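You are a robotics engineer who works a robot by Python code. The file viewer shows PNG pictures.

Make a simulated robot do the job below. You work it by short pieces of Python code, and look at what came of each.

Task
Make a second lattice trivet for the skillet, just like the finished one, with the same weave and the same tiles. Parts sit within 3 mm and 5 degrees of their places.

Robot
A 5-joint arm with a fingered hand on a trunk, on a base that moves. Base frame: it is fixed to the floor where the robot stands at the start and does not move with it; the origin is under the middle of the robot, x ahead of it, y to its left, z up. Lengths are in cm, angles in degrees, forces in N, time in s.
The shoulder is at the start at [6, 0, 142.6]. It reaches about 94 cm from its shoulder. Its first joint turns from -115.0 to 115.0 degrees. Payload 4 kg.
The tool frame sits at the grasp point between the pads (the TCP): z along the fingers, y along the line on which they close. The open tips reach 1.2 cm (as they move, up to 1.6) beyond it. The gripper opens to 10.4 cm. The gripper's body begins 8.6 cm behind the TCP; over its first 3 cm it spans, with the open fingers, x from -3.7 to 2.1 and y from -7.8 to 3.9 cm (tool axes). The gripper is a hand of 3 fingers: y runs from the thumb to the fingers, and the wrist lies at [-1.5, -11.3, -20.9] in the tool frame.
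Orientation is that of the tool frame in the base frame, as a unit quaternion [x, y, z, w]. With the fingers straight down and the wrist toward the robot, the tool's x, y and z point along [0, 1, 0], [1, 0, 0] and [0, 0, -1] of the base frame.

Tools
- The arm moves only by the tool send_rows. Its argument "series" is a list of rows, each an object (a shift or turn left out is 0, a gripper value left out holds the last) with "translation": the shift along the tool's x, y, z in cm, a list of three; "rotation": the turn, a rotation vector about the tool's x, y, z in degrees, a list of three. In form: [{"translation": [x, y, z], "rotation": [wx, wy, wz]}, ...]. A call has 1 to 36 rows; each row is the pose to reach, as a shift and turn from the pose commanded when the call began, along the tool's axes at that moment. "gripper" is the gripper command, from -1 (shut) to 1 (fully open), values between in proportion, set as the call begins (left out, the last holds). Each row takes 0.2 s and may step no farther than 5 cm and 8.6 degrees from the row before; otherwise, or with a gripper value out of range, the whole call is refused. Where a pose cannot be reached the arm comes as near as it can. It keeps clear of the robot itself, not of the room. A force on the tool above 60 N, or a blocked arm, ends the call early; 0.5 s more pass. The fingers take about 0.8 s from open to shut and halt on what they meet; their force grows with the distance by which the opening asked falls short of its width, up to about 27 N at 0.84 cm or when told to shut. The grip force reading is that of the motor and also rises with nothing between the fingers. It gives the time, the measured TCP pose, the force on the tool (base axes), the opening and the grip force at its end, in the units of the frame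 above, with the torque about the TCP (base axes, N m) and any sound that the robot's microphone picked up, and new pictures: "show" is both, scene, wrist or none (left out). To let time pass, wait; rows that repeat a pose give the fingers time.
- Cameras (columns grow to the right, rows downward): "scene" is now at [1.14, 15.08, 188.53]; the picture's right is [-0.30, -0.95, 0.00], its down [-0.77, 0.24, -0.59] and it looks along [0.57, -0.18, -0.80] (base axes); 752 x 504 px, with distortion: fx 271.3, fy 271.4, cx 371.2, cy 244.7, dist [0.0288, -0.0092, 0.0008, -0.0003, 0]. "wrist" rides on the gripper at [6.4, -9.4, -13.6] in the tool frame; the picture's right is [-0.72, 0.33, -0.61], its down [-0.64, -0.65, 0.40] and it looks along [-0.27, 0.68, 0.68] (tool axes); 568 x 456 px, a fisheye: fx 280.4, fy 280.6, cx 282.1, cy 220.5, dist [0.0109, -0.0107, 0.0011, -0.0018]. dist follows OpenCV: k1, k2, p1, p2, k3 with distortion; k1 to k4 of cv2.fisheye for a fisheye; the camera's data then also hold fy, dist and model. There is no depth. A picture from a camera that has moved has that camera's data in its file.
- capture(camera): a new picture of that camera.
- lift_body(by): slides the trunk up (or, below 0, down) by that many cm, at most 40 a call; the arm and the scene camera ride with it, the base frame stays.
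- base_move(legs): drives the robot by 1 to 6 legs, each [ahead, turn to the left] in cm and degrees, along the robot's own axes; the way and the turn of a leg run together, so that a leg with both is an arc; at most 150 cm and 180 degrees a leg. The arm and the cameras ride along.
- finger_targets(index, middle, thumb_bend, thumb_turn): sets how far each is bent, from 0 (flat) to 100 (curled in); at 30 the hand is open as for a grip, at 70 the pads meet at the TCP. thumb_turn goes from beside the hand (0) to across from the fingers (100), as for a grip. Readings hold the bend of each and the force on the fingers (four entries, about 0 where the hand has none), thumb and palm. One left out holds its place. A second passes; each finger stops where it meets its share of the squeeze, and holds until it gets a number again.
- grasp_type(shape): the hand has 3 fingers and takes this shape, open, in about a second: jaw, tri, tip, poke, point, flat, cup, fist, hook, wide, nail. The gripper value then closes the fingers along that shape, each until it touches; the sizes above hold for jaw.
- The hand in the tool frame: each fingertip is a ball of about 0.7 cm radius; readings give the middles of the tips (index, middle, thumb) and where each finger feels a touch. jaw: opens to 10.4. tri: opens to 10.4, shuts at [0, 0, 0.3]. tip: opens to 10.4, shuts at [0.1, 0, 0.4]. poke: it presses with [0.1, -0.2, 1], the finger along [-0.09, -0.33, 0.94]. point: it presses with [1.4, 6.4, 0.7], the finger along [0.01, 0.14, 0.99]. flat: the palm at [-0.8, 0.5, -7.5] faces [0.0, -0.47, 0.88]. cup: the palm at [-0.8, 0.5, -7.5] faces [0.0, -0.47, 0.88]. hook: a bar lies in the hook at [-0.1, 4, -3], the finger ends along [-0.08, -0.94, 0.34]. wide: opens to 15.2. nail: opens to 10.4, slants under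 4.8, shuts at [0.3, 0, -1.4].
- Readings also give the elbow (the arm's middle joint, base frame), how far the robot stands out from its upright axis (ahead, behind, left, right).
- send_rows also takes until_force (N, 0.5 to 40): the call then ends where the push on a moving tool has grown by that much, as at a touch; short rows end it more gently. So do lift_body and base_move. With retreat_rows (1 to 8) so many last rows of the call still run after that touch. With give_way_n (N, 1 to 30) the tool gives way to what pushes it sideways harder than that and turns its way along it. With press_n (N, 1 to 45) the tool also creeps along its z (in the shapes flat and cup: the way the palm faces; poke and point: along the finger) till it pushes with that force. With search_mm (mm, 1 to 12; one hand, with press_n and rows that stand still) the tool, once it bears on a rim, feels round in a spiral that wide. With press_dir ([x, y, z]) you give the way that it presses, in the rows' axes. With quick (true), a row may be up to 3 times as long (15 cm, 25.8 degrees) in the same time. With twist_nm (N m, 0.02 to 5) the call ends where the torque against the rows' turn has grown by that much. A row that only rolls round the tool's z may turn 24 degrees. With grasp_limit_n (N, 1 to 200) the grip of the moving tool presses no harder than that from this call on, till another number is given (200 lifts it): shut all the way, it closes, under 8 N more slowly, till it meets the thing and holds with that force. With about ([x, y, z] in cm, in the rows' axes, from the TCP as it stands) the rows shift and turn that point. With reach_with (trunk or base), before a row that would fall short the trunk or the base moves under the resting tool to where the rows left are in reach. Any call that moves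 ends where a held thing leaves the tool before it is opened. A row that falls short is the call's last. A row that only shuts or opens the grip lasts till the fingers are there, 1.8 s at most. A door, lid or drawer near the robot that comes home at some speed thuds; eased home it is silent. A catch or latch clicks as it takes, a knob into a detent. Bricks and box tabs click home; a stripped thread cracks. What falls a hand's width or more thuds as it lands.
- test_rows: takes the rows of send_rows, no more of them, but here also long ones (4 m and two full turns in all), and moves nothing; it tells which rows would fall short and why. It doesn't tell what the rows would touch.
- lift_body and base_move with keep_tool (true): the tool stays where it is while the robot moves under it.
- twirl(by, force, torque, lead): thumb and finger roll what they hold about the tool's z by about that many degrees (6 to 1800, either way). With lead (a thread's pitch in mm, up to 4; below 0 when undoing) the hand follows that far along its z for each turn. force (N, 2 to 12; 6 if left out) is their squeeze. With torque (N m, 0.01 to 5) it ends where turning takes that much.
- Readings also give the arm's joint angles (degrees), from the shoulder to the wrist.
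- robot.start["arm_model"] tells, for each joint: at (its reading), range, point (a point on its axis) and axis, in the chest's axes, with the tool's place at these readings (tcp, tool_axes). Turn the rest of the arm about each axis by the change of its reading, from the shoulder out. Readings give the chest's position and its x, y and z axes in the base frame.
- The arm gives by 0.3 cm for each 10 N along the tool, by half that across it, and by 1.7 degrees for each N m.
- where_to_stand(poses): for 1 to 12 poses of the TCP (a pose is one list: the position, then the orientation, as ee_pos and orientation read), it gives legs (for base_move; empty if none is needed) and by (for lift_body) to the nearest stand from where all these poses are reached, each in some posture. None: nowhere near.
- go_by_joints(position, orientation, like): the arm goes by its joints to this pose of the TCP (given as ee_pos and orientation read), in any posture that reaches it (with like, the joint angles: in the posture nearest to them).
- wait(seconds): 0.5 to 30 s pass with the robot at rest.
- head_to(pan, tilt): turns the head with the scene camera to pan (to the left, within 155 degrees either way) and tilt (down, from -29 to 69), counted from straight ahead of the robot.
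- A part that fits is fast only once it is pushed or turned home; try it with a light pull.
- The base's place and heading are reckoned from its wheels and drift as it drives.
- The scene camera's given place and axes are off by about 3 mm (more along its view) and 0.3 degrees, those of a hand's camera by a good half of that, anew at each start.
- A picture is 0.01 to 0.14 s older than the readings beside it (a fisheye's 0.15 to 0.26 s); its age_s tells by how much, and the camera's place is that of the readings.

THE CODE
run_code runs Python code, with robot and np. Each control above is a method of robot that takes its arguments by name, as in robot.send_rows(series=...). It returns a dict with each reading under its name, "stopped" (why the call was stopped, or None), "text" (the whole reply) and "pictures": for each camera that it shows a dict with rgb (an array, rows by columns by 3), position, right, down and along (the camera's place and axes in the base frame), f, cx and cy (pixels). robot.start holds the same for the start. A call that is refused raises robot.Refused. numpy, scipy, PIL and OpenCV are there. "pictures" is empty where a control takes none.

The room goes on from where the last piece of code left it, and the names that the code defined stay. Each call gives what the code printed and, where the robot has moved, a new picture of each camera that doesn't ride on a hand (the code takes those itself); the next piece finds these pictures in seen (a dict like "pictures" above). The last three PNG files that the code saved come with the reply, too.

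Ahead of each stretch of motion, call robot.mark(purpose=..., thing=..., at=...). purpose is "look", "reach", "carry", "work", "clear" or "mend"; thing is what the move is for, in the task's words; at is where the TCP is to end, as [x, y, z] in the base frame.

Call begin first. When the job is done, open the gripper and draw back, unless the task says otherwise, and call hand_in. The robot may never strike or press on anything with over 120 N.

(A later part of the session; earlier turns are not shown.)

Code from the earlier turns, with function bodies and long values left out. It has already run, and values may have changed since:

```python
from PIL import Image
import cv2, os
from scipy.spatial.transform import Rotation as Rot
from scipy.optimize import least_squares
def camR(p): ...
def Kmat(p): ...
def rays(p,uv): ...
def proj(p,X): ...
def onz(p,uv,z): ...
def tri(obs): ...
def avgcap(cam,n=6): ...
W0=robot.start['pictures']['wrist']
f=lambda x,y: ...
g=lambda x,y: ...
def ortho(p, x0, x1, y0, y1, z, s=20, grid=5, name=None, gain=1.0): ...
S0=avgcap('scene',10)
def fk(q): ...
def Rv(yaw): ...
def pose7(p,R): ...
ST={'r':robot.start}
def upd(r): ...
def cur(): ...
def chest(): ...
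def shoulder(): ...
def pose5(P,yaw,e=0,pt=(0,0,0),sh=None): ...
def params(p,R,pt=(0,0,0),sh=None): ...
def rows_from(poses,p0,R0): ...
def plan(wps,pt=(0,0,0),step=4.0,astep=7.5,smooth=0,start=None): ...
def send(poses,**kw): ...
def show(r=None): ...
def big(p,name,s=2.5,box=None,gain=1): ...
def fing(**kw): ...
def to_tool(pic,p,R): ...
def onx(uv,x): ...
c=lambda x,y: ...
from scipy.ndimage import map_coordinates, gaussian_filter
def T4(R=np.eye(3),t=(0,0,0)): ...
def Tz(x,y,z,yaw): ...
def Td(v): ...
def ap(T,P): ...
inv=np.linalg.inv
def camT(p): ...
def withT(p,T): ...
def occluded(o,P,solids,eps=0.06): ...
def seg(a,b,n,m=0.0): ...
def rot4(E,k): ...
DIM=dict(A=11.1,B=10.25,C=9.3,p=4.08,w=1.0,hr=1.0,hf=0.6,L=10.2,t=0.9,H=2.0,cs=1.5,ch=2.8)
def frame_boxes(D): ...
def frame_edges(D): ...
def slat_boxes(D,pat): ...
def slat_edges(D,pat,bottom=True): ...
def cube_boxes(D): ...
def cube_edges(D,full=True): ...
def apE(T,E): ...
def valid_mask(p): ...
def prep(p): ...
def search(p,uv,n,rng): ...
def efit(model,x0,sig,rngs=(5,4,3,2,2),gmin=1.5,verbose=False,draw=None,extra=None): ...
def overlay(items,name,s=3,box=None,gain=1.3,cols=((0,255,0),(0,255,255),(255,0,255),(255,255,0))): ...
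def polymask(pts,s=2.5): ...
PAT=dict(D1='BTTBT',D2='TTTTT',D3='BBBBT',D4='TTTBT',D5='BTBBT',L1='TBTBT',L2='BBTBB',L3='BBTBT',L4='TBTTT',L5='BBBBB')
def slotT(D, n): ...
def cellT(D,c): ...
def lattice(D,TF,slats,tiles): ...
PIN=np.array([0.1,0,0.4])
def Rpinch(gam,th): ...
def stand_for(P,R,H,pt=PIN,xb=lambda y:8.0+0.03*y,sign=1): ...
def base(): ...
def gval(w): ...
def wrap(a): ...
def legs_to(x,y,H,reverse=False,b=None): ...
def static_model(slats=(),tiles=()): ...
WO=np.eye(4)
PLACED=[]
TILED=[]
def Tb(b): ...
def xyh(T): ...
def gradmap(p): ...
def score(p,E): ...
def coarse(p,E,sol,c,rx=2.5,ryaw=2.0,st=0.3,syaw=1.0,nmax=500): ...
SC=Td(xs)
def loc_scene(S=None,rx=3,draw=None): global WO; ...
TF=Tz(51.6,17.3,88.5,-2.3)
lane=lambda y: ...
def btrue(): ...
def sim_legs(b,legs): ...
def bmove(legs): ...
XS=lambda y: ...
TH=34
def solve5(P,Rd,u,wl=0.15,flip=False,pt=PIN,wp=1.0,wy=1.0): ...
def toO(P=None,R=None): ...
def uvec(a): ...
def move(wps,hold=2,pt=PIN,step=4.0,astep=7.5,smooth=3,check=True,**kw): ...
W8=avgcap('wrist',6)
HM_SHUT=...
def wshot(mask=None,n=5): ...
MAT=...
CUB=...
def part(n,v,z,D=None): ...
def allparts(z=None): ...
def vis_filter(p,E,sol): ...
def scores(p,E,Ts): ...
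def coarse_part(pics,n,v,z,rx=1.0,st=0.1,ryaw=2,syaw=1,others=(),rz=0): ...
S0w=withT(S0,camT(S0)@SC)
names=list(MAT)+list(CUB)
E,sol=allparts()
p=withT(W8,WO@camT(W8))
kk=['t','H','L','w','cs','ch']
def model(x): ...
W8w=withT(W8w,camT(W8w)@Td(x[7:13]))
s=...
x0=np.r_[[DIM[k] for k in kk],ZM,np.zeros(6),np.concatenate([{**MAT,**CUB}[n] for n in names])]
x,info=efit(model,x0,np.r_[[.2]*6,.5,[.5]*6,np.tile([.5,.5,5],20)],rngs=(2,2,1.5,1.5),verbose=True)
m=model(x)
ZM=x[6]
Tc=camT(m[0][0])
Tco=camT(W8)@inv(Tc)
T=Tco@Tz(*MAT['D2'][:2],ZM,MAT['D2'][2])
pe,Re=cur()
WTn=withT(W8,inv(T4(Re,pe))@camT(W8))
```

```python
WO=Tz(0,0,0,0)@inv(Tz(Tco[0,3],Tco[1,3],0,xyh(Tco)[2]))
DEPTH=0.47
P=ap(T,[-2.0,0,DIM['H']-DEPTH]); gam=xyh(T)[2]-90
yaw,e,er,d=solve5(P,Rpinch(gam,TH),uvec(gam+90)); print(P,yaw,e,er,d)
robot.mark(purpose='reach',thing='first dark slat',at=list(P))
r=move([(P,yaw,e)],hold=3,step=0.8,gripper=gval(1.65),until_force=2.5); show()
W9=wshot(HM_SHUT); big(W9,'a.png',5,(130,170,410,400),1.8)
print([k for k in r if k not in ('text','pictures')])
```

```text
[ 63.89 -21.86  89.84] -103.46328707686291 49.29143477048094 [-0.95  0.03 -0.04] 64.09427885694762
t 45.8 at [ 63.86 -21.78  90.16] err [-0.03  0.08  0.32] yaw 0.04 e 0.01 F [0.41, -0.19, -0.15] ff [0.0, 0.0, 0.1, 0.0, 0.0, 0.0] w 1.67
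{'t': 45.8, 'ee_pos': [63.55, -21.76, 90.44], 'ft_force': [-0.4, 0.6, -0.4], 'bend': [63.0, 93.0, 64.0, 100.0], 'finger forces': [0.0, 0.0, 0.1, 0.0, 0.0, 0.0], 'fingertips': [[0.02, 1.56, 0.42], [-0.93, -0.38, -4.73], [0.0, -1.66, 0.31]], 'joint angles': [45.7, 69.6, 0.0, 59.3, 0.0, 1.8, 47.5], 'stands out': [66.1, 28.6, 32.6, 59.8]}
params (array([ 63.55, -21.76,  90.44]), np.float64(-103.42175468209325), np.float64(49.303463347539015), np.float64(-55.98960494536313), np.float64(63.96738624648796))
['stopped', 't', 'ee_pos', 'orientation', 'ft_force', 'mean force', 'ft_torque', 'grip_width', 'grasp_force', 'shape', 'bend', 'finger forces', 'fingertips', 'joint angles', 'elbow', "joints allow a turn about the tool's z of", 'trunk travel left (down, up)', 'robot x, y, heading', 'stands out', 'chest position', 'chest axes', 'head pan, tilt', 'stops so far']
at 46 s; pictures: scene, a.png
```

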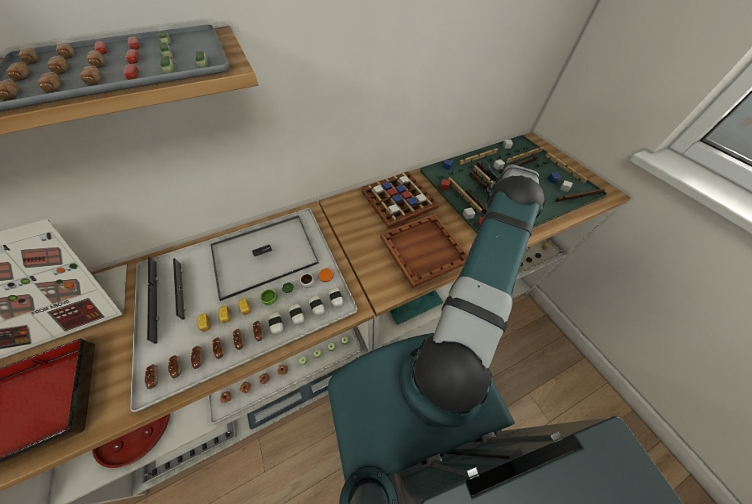

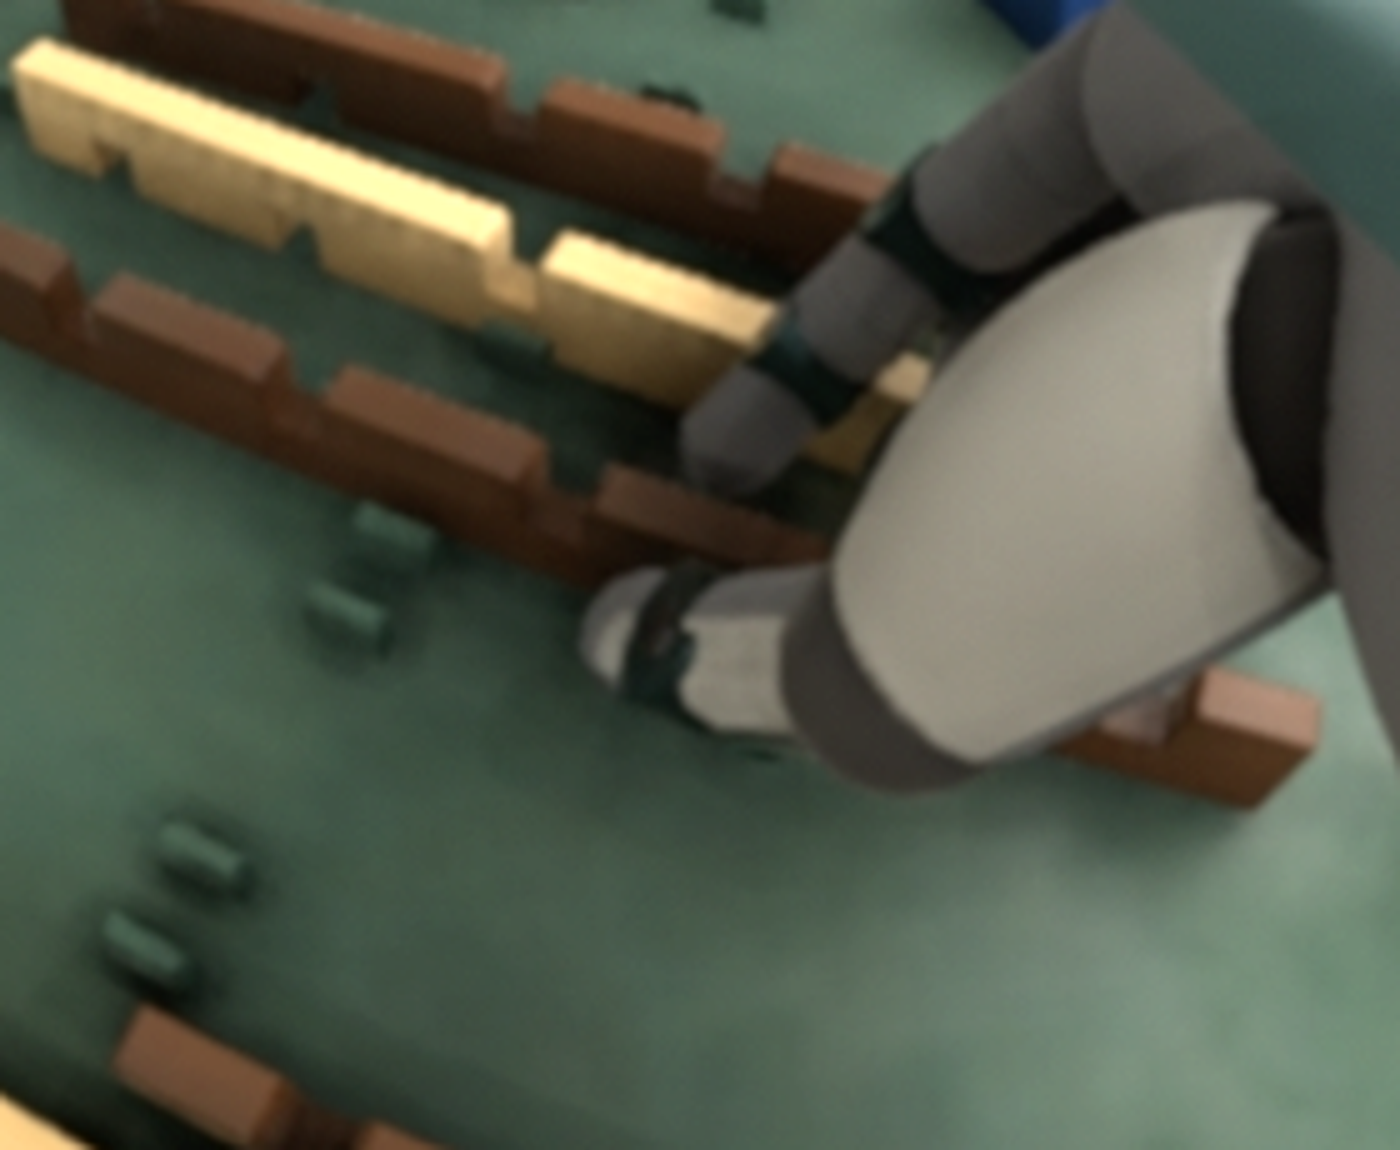

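```python
def eeT(pR): return T4(pR[1],pR[0])
samples=[inv(T4(Rot.from_quat(robot.start['orientation']).as_matrix(),robot.start['ee_pos']))@camT(W0),inv(eeT(W8['ee']))@camT(W8),inv(eeT(W9['ee']))@camT(W9)]
for s_ in samples: print(s_[:3,3],s_[:3,:3].T.round(4).ravel().tolist())
CT=T4(Rot.from_matrix([s_[:3,:3] for s_ in samples]).mean().as_matrix(),[6.4,-9.4,-13.6])   # camera in the tool frame
def fit6(p,E,boxes,T0,sig=(.5,.5,.5,3,3,3),rngs=(4,3,2,2,1.5),others=(),extraE=None):
    def md(x):
        T=T0@Td(x); return [(p,apE(T,E),[(T,boxes)]+list(others))]
    x,info=efit(md,np.zeros(6),sig,rngs=rngs); return T0@Td(x),info,md(x)
def eul(T): return np.degrees(Rot.from_matrix(T[:3,:3]).as_euler('xyz'))
def in_tool(p): return withT(p,CT)
def pinch_in(To):   # pinch point and tool in the piece's frame
    Ti=inv(To); return ap(Ti,PIN)
for pic in (W8,W9):
    T0=inv(eeT(pic['ee']))@T
    To,info,m=fit6(in_tool(pic),slat_edges(DIM,PAT['D2']),slat_boxes(DIM,PAT['D2']),T0)
    print('inl %.2f n %d'%(info['inl'],info['n']),'pinch in slat',pinch_in(To),'sd',info['sd'],'slat in odo',(eeT(pic['ee'])@To)[:3,3],eul(eeT(pic['ee'])@To))
overlay(m,'a.png',gain=1.8)
```

```text
[  6.34  -9.2  -13.5 ] [-0.719, 0.3266, -0.6135, -0.6408, -0.6533, 0.4032, -0.2691, 0.683, 0.679]
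[  6.53  -9.51 -13.5 ] [-0.7201, 0.3246, -0.6133, -0.6403, -0.6514, 0.407, -0.2674, 0.6858, 0.6769]
[  6.52  -9.57 -13.53] [-0.72, 0.326, -0.6126, -0.6399, -0.6535, 0.4043, -0.2685, 0.6831, 0.6791]
inl 0.86 n 100 pinch in slat [-1.83  0.27  6.86] sd [0.03 0.03 0.06 0.94 0.69 0.32] slat in odo [ 65.72 -21.98  88.31] [ 1.6  -0.56 -1.75]
inl 0.90 n 87 pinch in slat [-1.74  0.18  1.74] sd [0.02 0.03 0.04 0.83 0.36 0.22] slat in odo [ 65.6  -21.97  88.42] [ 1.56 -0.25 -1.94]
at 46 s; pictures: a.png
```

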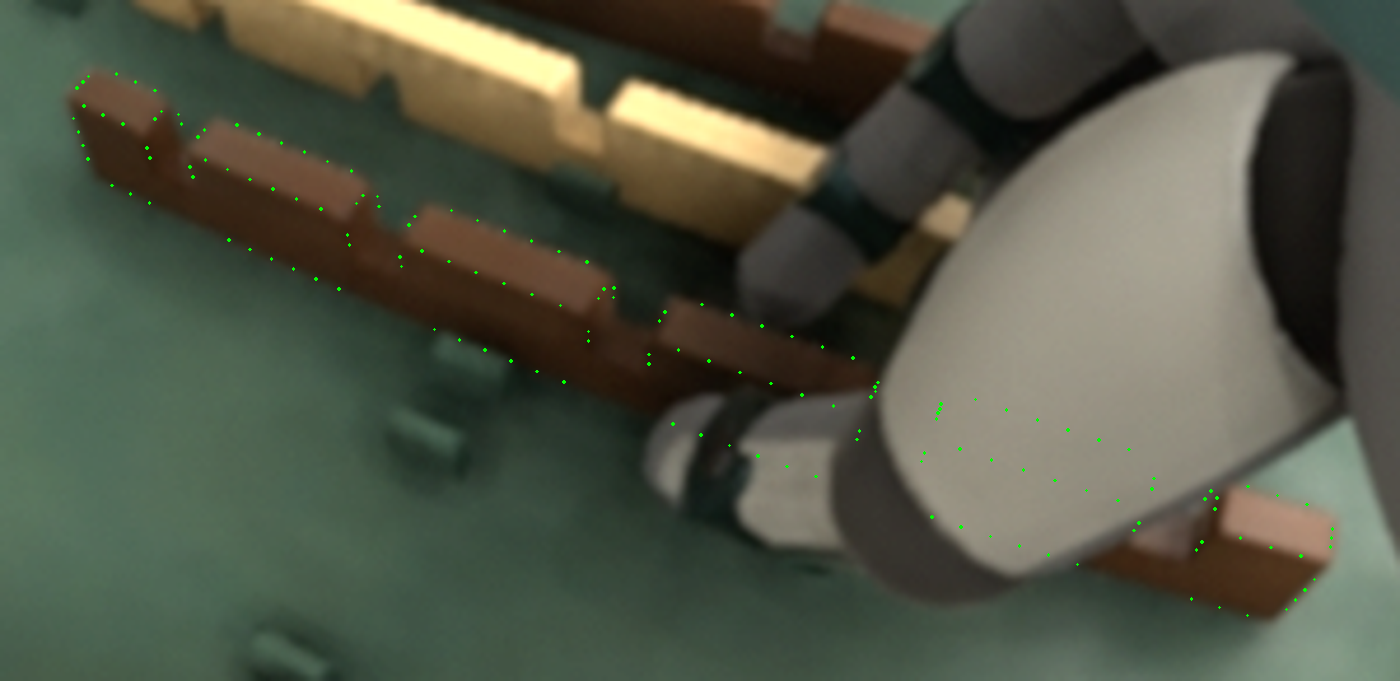

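```python
print('tips px',proj(in_tool(W9),ST['r']['fingertips']))
def rel(d,n=1,hold=2,w=None,about=None,**kw):
    """shift by d (reported frame), optional small turn w (rotvec, deg) about the pinch"""
    p0,R0=cur(); d=np.array(d,float); ps=[]
    for k in range(1,n+1):
        Rk=R0 if w is None else Rot.from_rotvec(np.radians(np.array(w))*k/n).as_matrix()@R0
        ps.append((p0+R0@PIN+d*k/n-Rk@PIN,Rk))
    r=send(ps+[ps[-1]]*hold,**kw); p1,R1=cur()
    print('t %.1f'%r['t'],'moved',p1+R1@PIN-p0-R0@PIN,'z %.2f'%(p1+R1@PIN)[2],'F',r.get('mean force',r['ft_force']),'ff',r['finger forces'],'w',r['grip_width']); return r
def grip(g,hold=1,**kw):
    r=upd(robot.send_rows(series=[{'translation':[0,0,0],'rotation':[0,0,0]}]*hold,gripper=g,**kw))
    print('t %.1f'%r['t'],r['stopped'],'w',r['grip_width'],'gf',r['grasp_force'],'ff',r['finger forces'],'tips',r['fingertips'],'F',r.get('mean force',r['ft_force'])); return r
r=rel([0,-0.08,-0.32],hold=1,until_force=2.5)
r=grip(-1,grasp_limit_n=14); print(r['text'])
W10=wshot(HM_SHUT)
To,info,m=fit6(in_tool(W10),slat_edges(DIM,PAT['D2']),slat_boxes(DIM,PAT['D2']),inv(eeT(W10['ee']))@T)
print('inl %.2f n %d'%(info['inl'],info['n']),'pinch in slat',pinch_in(To),'slat in odo',(eeT(cur())@To)[:3,3],eul(eeT(cur())@To))
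overlay(m,'a.png',gain=1.8)
```

```text
tips px [[275.64 259.34]
 [335.93 267.03]
 [258.86 298.14]]
t 46.4 moved [ 0.15 -0.06 -0.36] z 89.80 F [-0.2, -0.4, 0.6] ff [0.0, 0.0, 0.0, 0.0, 0.0, 0.1] w 1.67
t 47.9 None w 0.47 gf 13.8 ff [12.5, 0.1, 0.1, 0.0, 12.6, 0.0] tips [[0.16, 0.82, 0.38], [-0.87, -0.27, -5.26], [-0.01, -0.93, 0.2]] F [0.0, 0.01, 0.24]
t: 47.9
ee_pos: [63.7, -21.82, 90.11]
orientation: [0.956, -0.014, 0.292, 0.013]
ft_force: [-0.5, 1.2, 0.1]
mean force: [0.0, 0.01, 0.24]
ft_torque: [0.01, -0.06, -0.01]
grip_width: 0.47
grasp_force: 13.8
shape: tip
bend: [69.0, 97.0, 68.0, 100.0]
finger forces: [12.5, 0.1, 0.1, 0.0, 12.6, 0.0]
fingertips: [[0.16, 0.82, 0.38], [-0.87, -0.27, -5.26], [-0.01, -0.93, 0.2]]
touch: [[0.07, 0.4, 0.39], -, [0.0, -0.43, 0.32]]
joint angles: [45.7, 70.1, 0.0, 59.0, 0.0, 1.7, 47.5]
elbow: [34.14, 15.19, 125.99]
joints allow a turn about the tool's z of: [0.0, 0.0]
trunk travel left (down, up): [-69.1, 29.9]
robot x, y, heading: [9.95, 43.35, -10.2]
stands out: [66.0, 28.6, 32.6, 59.8]
chest position: [9.87, 43.62, 117.85]
chest axes: [[0.9839, -0.1786, -0.0001], [0.1786, 0.9839, 0.0001], [0.0, -0.0001, 1.0]]
head pan, tilt: [-17.4, 53.5]
stops so far: 2
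inl 0.90 n 79 pinch in slat [-1.71  0.2   1.36] slat in odo [ 65.71 -21.93  88.46] [2.23 0.19 1.95]
at 48 s; pictures: scene, a.png
```

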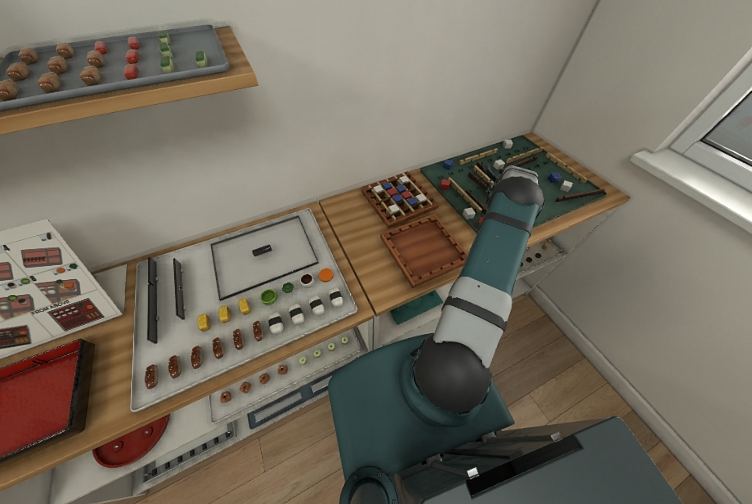

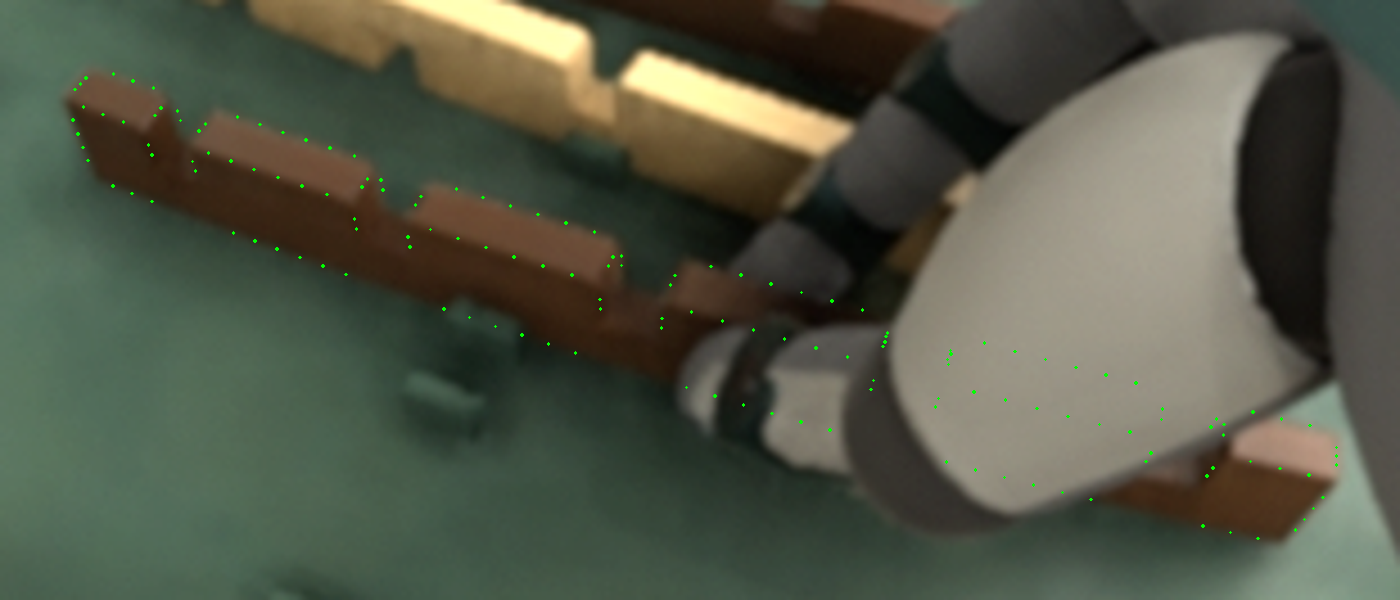

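```python
def polar_wps(P0,y0,e0,P1,y1,e1,n=6,zarc=0):
    sh=shoulder(); f=lambda P:(np.hypot(P[0]-sh[0],P[1]-sh[1]),np.degrees(np.arctan2(P[1]-sh[1],P[0]-sh[0])))
    r0,a0=f(P0); r1,a1=f(P1); a1=a0+wrap(a1-a0); out=[]
    for t in np.linspace(0,1,n+1)[1:]:
        r_,a_=r0+(r1-r0)*t,np.radians(a0+(a1-a0)*t)
        out.append((np.array([sh[0]+r_*np.cos(a_),sh[1]+r_*np.sin(a_),P0[2]+(P1[2]-P0[2])*t+zarc*np.sin(np.pi*t)]),y0+(y1-y0)*t,e0+(e1-e0)*t))
    return out
def carry_wps(az_rel,rad,z,lift=3.5,zmid=None):
    P,yaw,e,az,d=params(*cur(),PIN); sh=shoulder(); H=base()[2]
    aP=np.degrees(np.arctan2(P[1]-sh[1],P[0]-sh[0])); a1=H+az_rel
    P1=np.r_[sh[:2]+rad*uvec(a1)[:2],z]; y1=yaw+wrap(a1-aP)
    for _ in range(3):
        az1=params(*pose5(P1,y1,e,PIN),PIN)[3]; y1=yaw+wrap(az1-az)
    P0=P+[0,0,lift]
    return [(P0,yaw,e)]+polar_wps(P0,yaw,e,P1,y1,e,zarc=1.5)
wps=carry_wps(42,47,98)
robot.mark(purpose='carry',thing='first dark slat',at=list(wps[-1][0]))
r=move(wps,hold=2,smooth=2); show()
W11=wshot(HM_SHUT)
To2,info,m=fit6(in_tool(W11),slat_edges(DIM,PAT['D2']),slat_boxes(DIM,PAT['D2']),To,rngs=(6,5,4,3,2,2,1.5))
print('inl %.2f n %d'%(info['inl'],info['n']),'pinch in slat',pinch_in(To2),'change',eul(inv(To)@To2),eul(eeT(cur())@To2))
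overlay(m,'a.png',gain=1.3)
```

```text
t 54.6 at [55.86 67.4  98.03] err [0.15 0.11 0.03] yaw -0.03 e -0.06 F [-0.38, 0.07, -0.09] ff [12.5, 0.1, 0.0, 0.1, 12.5, 0.0] w 0.44
{'t': 54.6, 'ee_pos': [55.81, 67.1, 98.31], 'ft_force': [0.4, -1.0, 0.4], 'bend': [69.0, 100.0, 69.0, 100.0], 'finger forces': [12.5, 0.1, 0.0, 0.1, 12.5, 0.0], 'fingertips': [[0.16, 0.82, 0.38], [-0.91, -0.2, -5.97], [0.04, -0.99, 0.4]], 'joint angles': [-37.4, 22.4, 0.0, 141.8, 0.0, -33.4, 47.6], 'stands out': [45.2, 28.6, 32.6, 32.6]}
params (array([55.81, 67.1 , 98.31]), np.float64(-20.429134037070213), np.float64(49.24060680028863), np.float64(27.086848154544157), np.float64(29.986237566762693))
inl 0.74 n 74 pinch in slat [-1.74  0.15  1.39] change [-3.45  1.16  0.37] [-1.16  1.36 85.33]
at 55 s; pictures: scene, a.png
```

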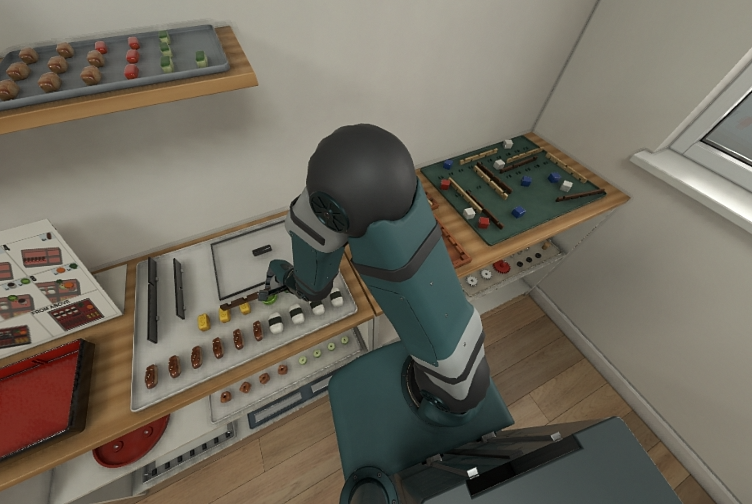

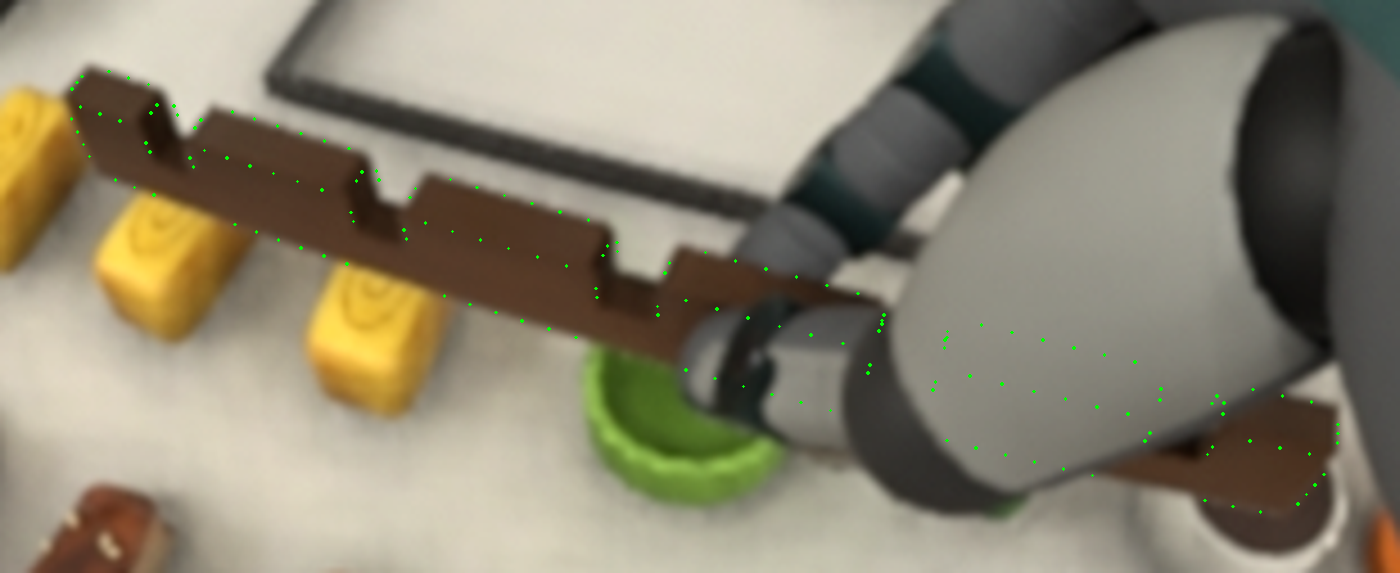

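```python
def seat(n,rev=False): return TF@slotT(DIM,n)@Tz(0,0,0,180 if rev else 0)
def tool_for(Tdes,To):
    Tt=Tdes@inv(To); return ap(Tt,PIN),Tt[:3,:3]
def drive_legs(tgt,b=None,fwd=True):
    b=btrue() if b is None else b; ln=lambda y:2.9+0.031*y
    s=1 if tgt[1]>b[1] else -1; Hl=88.2 if s>0 else -91.8
    def legs(v): return [[v[0],wrap(Hl-b[2])],[v[1],0],[v[2],wrap(tgt[2]-Hl)]]
    def res(v):
        m=sim_legs(b,legs(v)[:1]); return np.r_[sim_legs(b,legs(v))[:2]-tgt[:2],m[0]-ln(m[1])]
    v=least_squares(res,[-7,abs(tgt[1]-b[1]),7]).x; return legs(v)
Tl=To2@Td([0,0,0,1.0,0,0])
P,Rd=tool_for(seat('D2',True),Tl); st=stand_for(P,Rd,-5,xb=lambda y:5.5+0.031*y); print(P,st)
legs=drive_legs(np.r_[st[0],-5]); print(legs,btrue())
robot.mark(purpose='carry',thing='first dark slat',at=list(toO(P)[0]))
r=bmove(legs)
S12=avgcap('scene',5)
```

```text
[47.35 15.72 89.89] (array([ 5.2 , -9.58]), np.float64(30.494429035922703), np.float64(26.841552906613796), np.float64(106.22554641077502))
[[np.float64(-7.544204253872379), np.float64(-81.40531670754086)], [np.float64(55.96761329298511), 0], [np.float64(4.209866230810352), np.float64(86.80000000000001)]] [  8.77  43.82 -10.39]
legs [[-7.5, -81.4], [56.0, 0.0], [4.2, 86.8]] stopped None plan [ 5.2  -9.58 -5.  ] odo [ 5.83 -9.84 -6.19]
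at 65 s; pictures: scene
```

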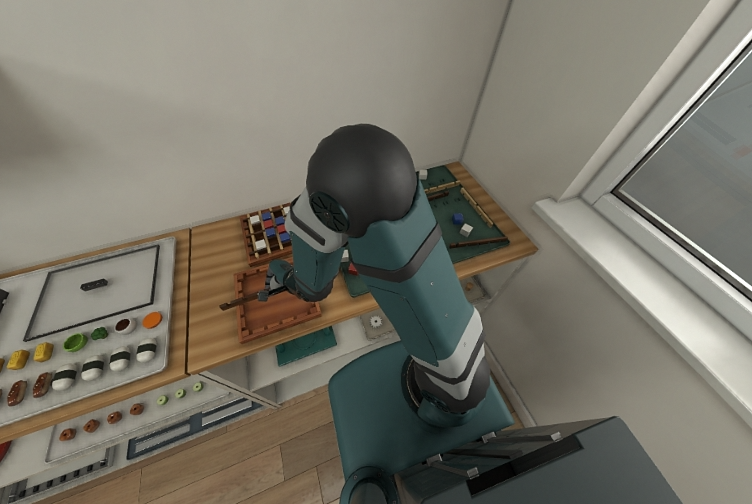

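```python
W12=wshot(HM_SHUT)
def frame_fit(pic,held=None,rx=2.0,coarse_=True,T0=None,with_model=False,sig=(.5,.5,.3,.7,.7,1.5)):
    """frame pose in the tool frame"""
    p=in_tool(pic); T0=inv(eeT(pic['ee']))@inv(WO)@TF if T0 is None else T0
    E,sol=lattice(DIM,np.eye(4),PLACED,TILED)
    oth=[] if held is None else [held]
    if coarse_:
        Ev=apE(inv(T0),vis_filter(p,apE(T0,E),[(T0@a,b) for a,b in sol]+oth)); Ev=Ev[::max(1,len(Ev)//400)]
        G=[Tz(dx,dy,0,yw) for dx in np.arange(-rx,rx+.01,0.14) for dy in np.arange(-rx,rx+.01,0.14) for yw in np.arange(-2,2.01,1.0)]
        s=np.concatenate([scores(p,Ev,[T0@g for g in G[i:i+1000]]) for i in range(0,len(G),1000)]); T0=T0@G[int(s.argmax())]; print('coarse',xyh(G[int(s.argmax())]),'%.2f'%s.max())
    def md(x):
        T=T0@Td(x); return [(p,apE(T,E),[(T@a,b) for a,b in sol]+oth)]
    x,info=efit(md,np.zeros(6),sig,rngs=(4,3,2,2,1.5)); T=T0@Td(x)
    To_=eeT(pic['ee'])@T; print('frame: inl %.2f n %d'%(info['inl'],info['n']),'odo',To_[:3,3],eul(To_))
    return T,md(x)
To3,info,m=fit6(in_tool(W12),slat_edges(DIM,PAT['D2']),slat_boxes(DIM,PAT['D2']),To2,rngs=(4,3,2,2,1.5))
print('inl %.2f n %d'%(info['inl'],info['n']),'pinch in slat',pinch_in(To3),'change',eul(inv(To2)@To3),eul(eeT(cur())@To3))
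Tf,mf=frame_fit(W12,(To3,slat_boxes(DIM,PAT['D2'])))
overlay(mf+m,'a.png',gain=1.2)
```

```text
inl 0.80 n 89 pinch in slat [-1.82  0.19  1.38] change [ 1.02  0.02 -0.92] [-0.1   1.29 88.68]
coarse [ 1.36 -0.88 -1.  ] 0.34
frame: inl 0.69 n 215 odo [54.19 16.11 88.58] [-2.47  0.34 -3.16]
at 65 s; pictures: a.png
```

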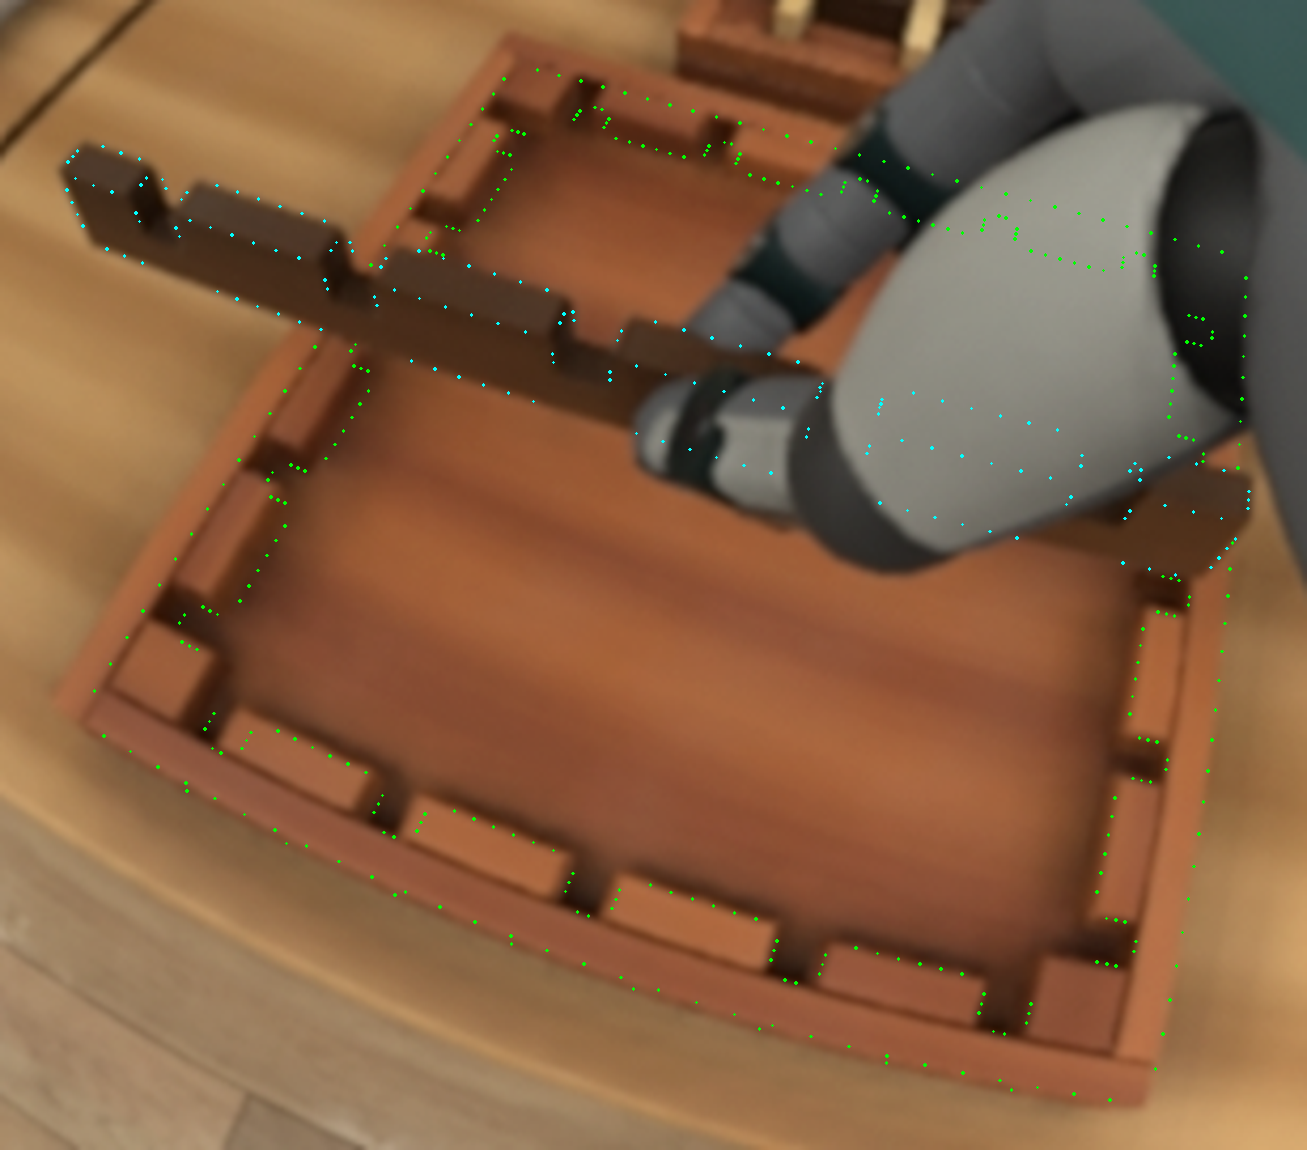

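```python
def frame_fit(pic,held=None,rx=2.0,rz=0.6,ryaw=2,T0=None,sig=(.5,.5,.5,.6,.6,1.5),quiet=False):
    """frame pose in the tool frame"""
    p=in_tool(pic); T0=inv(eeT(pic['ee']))@inv(WO)@TF if T0 is None else T0
    E,sol=lattice(DIM,np.eye(4),PLACED,TILED)
    oth=[] if held is None else [held]
    cands=[T0]
    if rx>0:
        Ev=apE(inv(T0),vis_filter(p,apE(T0,E),[(T0@a,b) for a,b in sol]+oth)); Ev=Ev[::max(1,len(Ev)//250)]
        G=np.array([(dx,dy,dz,yw) for dx in np.arange(-rx,rx+.01,0.2) for dy in np.arange(-rx,rx+.01,0.2) for dz in np.arange(-rz,rz+.01,0.3) for yw in np.arange(-ryaw,ryaw+.01,1.0)])
        Ts=np.array([T0@Tz(*g) for g in G])
        s=np.concatenate([scores(p,Ev,Ts[i:i+1000]) for i in range(0,len(G),1000)]); idx=[]
        for i in np.argsort(-s)[:200]:
            if all(np.abs((G[i]-G[j])*[1,1,1,.2]).max()>0.35 for j in idx): idx.append(i)
            if len(idx)>=5: break
        cands=[Ts[i] for i in idx]
    out=[]
    for Tc_ in cands:
        def md(x,Tc_=Tc_):
            T=Tc_@Td(x); return [(p,apE(T,E),[(T@a,b) for a,b in sol]+oth)]
        x,info=efit(md,np.zeros(6),sig,rngs=(4,3,2,2,1.5)); m=md(x); out.append((score(p,vis_filter(*m[0])),Tc_@Td(x),info,m))
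    s,T,info,m=max(out,key=lambda o:o[0])
    To_=eeT(pic['ee'])@T
    if not quiet: print('frame: score %.2f inl %.2f n %d'%(s,info['inl'],info['n']),'odo',To_[:3,3],eul(To_))
    return T,m
TF=Tz(51.6,17.3,88.9,-2.3)
Tf,mf=frame_fit(W12,(To3,slat_boxes(DIM,PAT['D2'])))
overlay(mf+m,'a.png',gain=1.2)
```

```text
frame: score 0.73 inl 0.94 n 261 odo [54.1  16.28 89.35] [ 0.27  0.14 -3.03]
at 65 s; pictures: a.png
```

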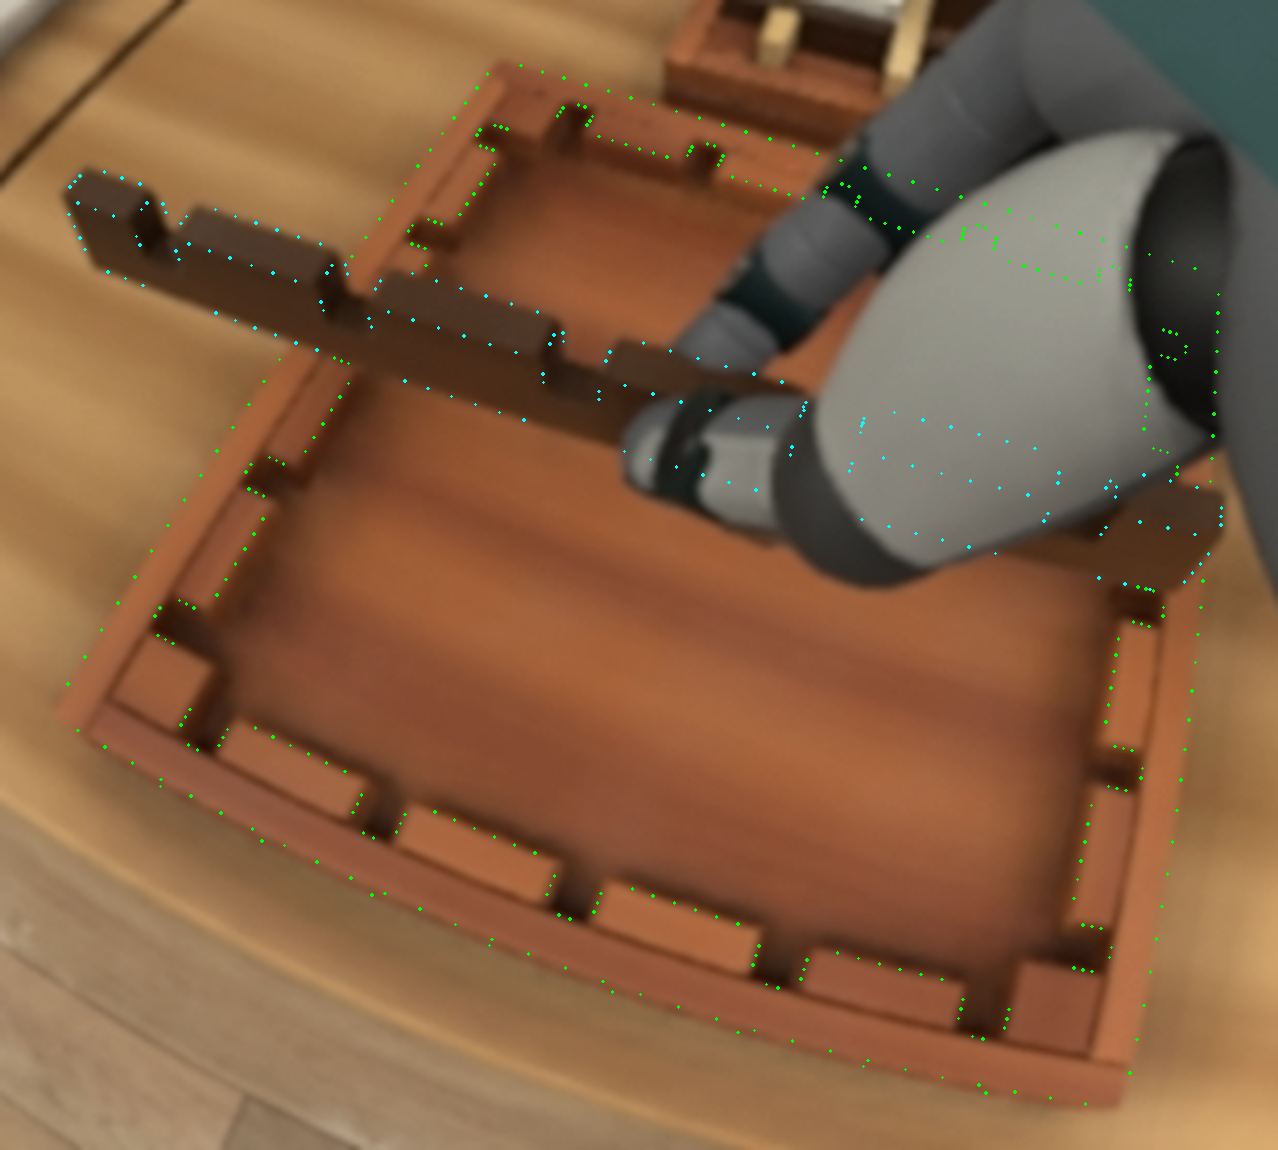

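```python
los=(PIN-CT[:3,3]); los/=np.linalg.norm(los); CT0=CT.copy(); CT[:3,3]+=0.35*los
def shiftT(T,d): T=T.copy(); T[:3,3]+=d; return T
To3=shiftT(To3,0.35*los); Tf=shiftT(Tf,0.35*los); print(pinch_in(To3))
def upd_WO(Tf,pic):
    global WO
    To_=eeT(pic['ee'])@Tf; v=xyh(To_); WO=Tz(TF[0,3],TF[1,3],0,xyh(TF)[2])@inv(Tz(v[0],v[1],0,v[2])); print('base true',btrue(),'frame z %.2f'%To_[2,3])
upd_WO(Tf,W12)
def errs(Tf,To,Ts):
    D_=inv(Ts)@inv(Tf)@To; a=ap(D_,[DIM['L'],0,0]); b=ap(D_,[-DIM['L'],0,0])
    print('slat vs slot: along %.3f | +end side %.3f up %.2f | -end side %.3f up %.2f | lean %.1f'%(D_[0,3],a[1],a[2],b[1],b[2],eul(D_)[0])); return D_
def aim(Tf,To,Ts,h,wl=0.12,off=(0,0,0)):
    """target (P,yaw,e) that puts the held piece h above its seat"""
    Td_=eeT(cur())@Tf@Ts@Tz(off[0],off[1],h,off[2]); Tt=Td_@inv(To); pt=To[:3,3]
    yaw,e,er,d=solve5(Td_[:3,3],Tt[:3,:3],Td_[:3,0],wl=wl,pt=pt); p,R=pose5(Td_[:3,3],yaw,e,pt)
    print('aim: lean %.2f pitch %.2f yaw %.2f, wrist dist %.1f'%(*er,d)); return (p+R@PIN,yaw,e)
Ts=slotT(DIM,'D2')@Tz(0,0,0,180)
errs(Tf,To3,Ts)
w=aim(Tf,To3,Ts,DIM['hr']+0.7); print(w)
robot.mark(purpose='carry',thing='first dark slat',at=list(w[0]))
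r=move([w],hold=3,step=2.0)
def measure(n,To,Tf_prev,pic_prev,name='a.png',mask=None,rx=0):
    pic=wshot(HM_SHUT if mask is None else mask,6)
    T0=inv(eeT(pic['ee']))@eeT(pic_prev['ee'])@Tf_prev
    To,info,m=fit6(in_tool(pic),slat_edges(DIM,PAT[n]),slat_boxes(DIM,PAT[n]),To,rngs=(3,2,2,1.5),sig=(.1,.1,.1,1.5,1,1))
    print('slat: inl %.2f n %d'%(info['inl'],info['n']),'pinch in slat',pinch_in(To),'sd',info['sd'])
    Tf,mf=frame_fit(pic,(To,slat_boxes(DIM,PAT[n])),rx=0.4,rz=0.3,ryaw=0,T0=T0)
    overlay(mf+m,name,gain=1.25); return To,Tf,pic
To,Tf,pic=measure('D2',To3,Tf,W12); errs(Tf,To,Ts); W13=pic
```

```text
[-1.87  0.38  1.67]
base true [ 4.84 -9.94 -5.27] frame z 89.06
slat vs slot: along 2.281 | +end side -0.379 up 7.01 | -end side -0.988 up 7.57 | lean -0.2
aim: lean -2.46 pitch 0.06 yaw -0.08, wrist dist 28.5
(array([49.75, 14.67, 92.41]), np.float64(-18.000423933603287), np.float64(51.913769344386445))
t 66.5 at [49.87 14.58 92.39] err [ 0.12 -0.09 -0.02] yaw -0.15 e -0.12 F [0.32, 0.0, -0.36] ff [13.2, 0.1, 0.0, 0.0, 13.2, 0.0] w 0.49
slat: inl 0.84 n 89 pinch in slat [-1.88  0.37  1.65] sd [0.02 0.03 0.04 0.75 0.32 0.2 ]
frame: score 0.76 inl 0.89 n 270 odo [54.45 16.41 89.01] [ 0.27  0.17 -2.88]
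slat vs slot: along -0.171 | +end side 0.056 up 1.66 | -end side 0.056 up 1.81 | lean -2.2
at 67 s; pictures: scene, a.png
```

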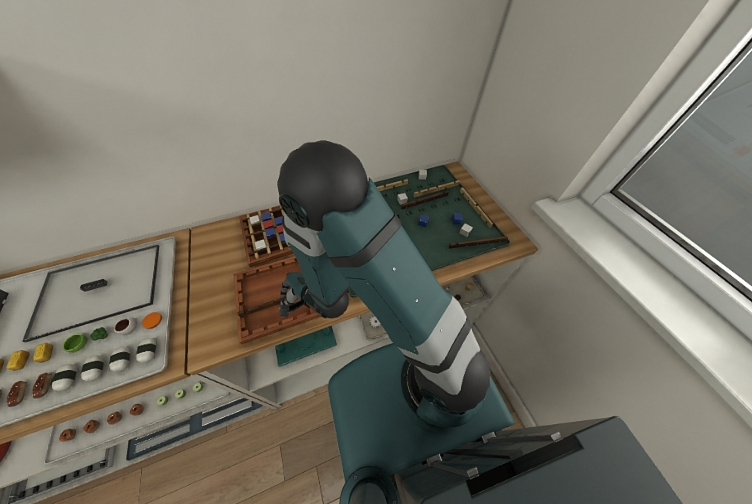

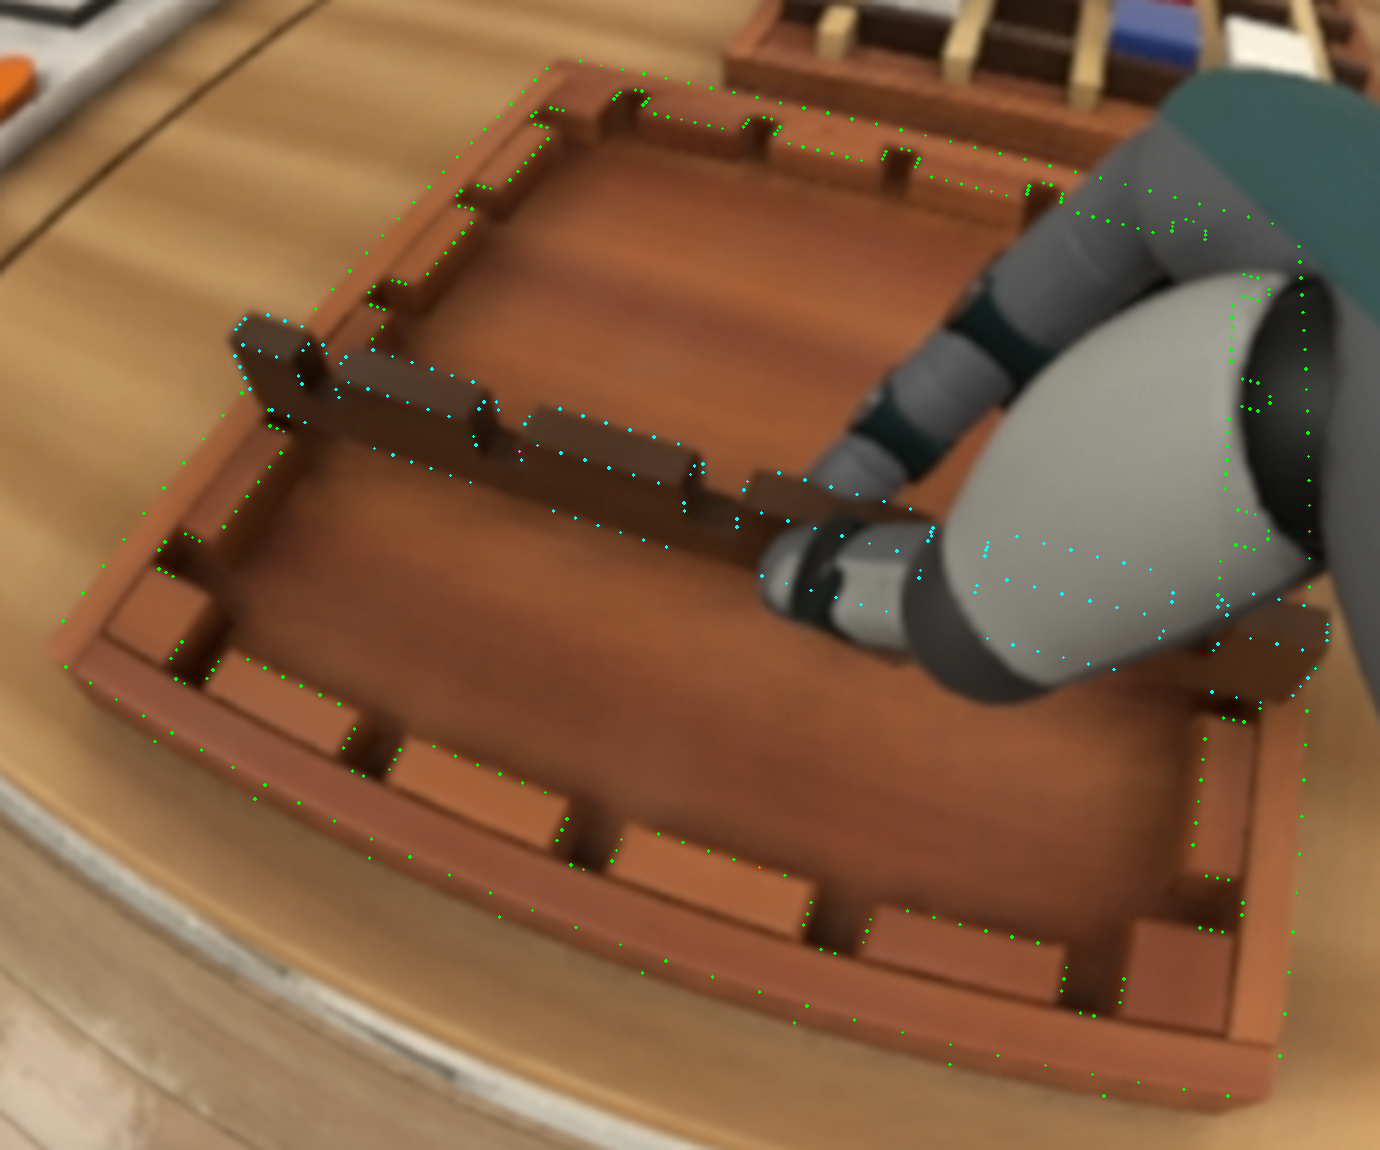

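```python
CT=CT0.copy(); CT[:3,3]+=[0,-0.19,0]; dC=np.array([0,-0.19,0])-0.35*los
To=shiftT(To,dC); Tf=shiftT(Tf,dC); print(pinch_in(To))
def zoom_ends(pic,To,n,name,Tf=None,dots=True,s=11,hw=32,gain=1.7):
    p=in_tool(pic); ims=[]
    for sx in (1,-1):
        uv=proj(p,ap(To,[sx*(DIM['L']-1.0),0,0.6]))[0].astype(int); box=(uv[0]-hw,uv[1]-hw,uv[0]+hw,uv[1]+hw)
        it=[(p,apE(To,slat_edges(DIM,PAT[n])),[(To,slat_boxes(DIM,PAT[n]))])]
        if Tf is not None:
            E,sol=lattice(DIM,Tf,PLACED,TILED); it=[(p,E,sol+it[0][2])]+it
        if dots: overlay(it,'z.png',s,box,gain); ims.append(Image.open('z.png').copy())
        else: ims.append(big(p,'z.png',s,box,gain))
    im=Image.new('RGB',(2*ims[0].width,ims[0].height)); im.paste(ims[0],(0,0)); im.paste(ims[1],(ims[0].width,0)); os.remove('z.png'); im.save(name)
zoom_ends(W13,To,'D2','a.png',Tf); zoom_ends(W13,To,'D2','b.png',Tf,dots=False)
big(W11,'c.png',9,(120,205,280,290),1.6)
```

```text
[-1.85 -0.01  1.36]
at 67 s; pictures: a.png, b.png, c.png
```

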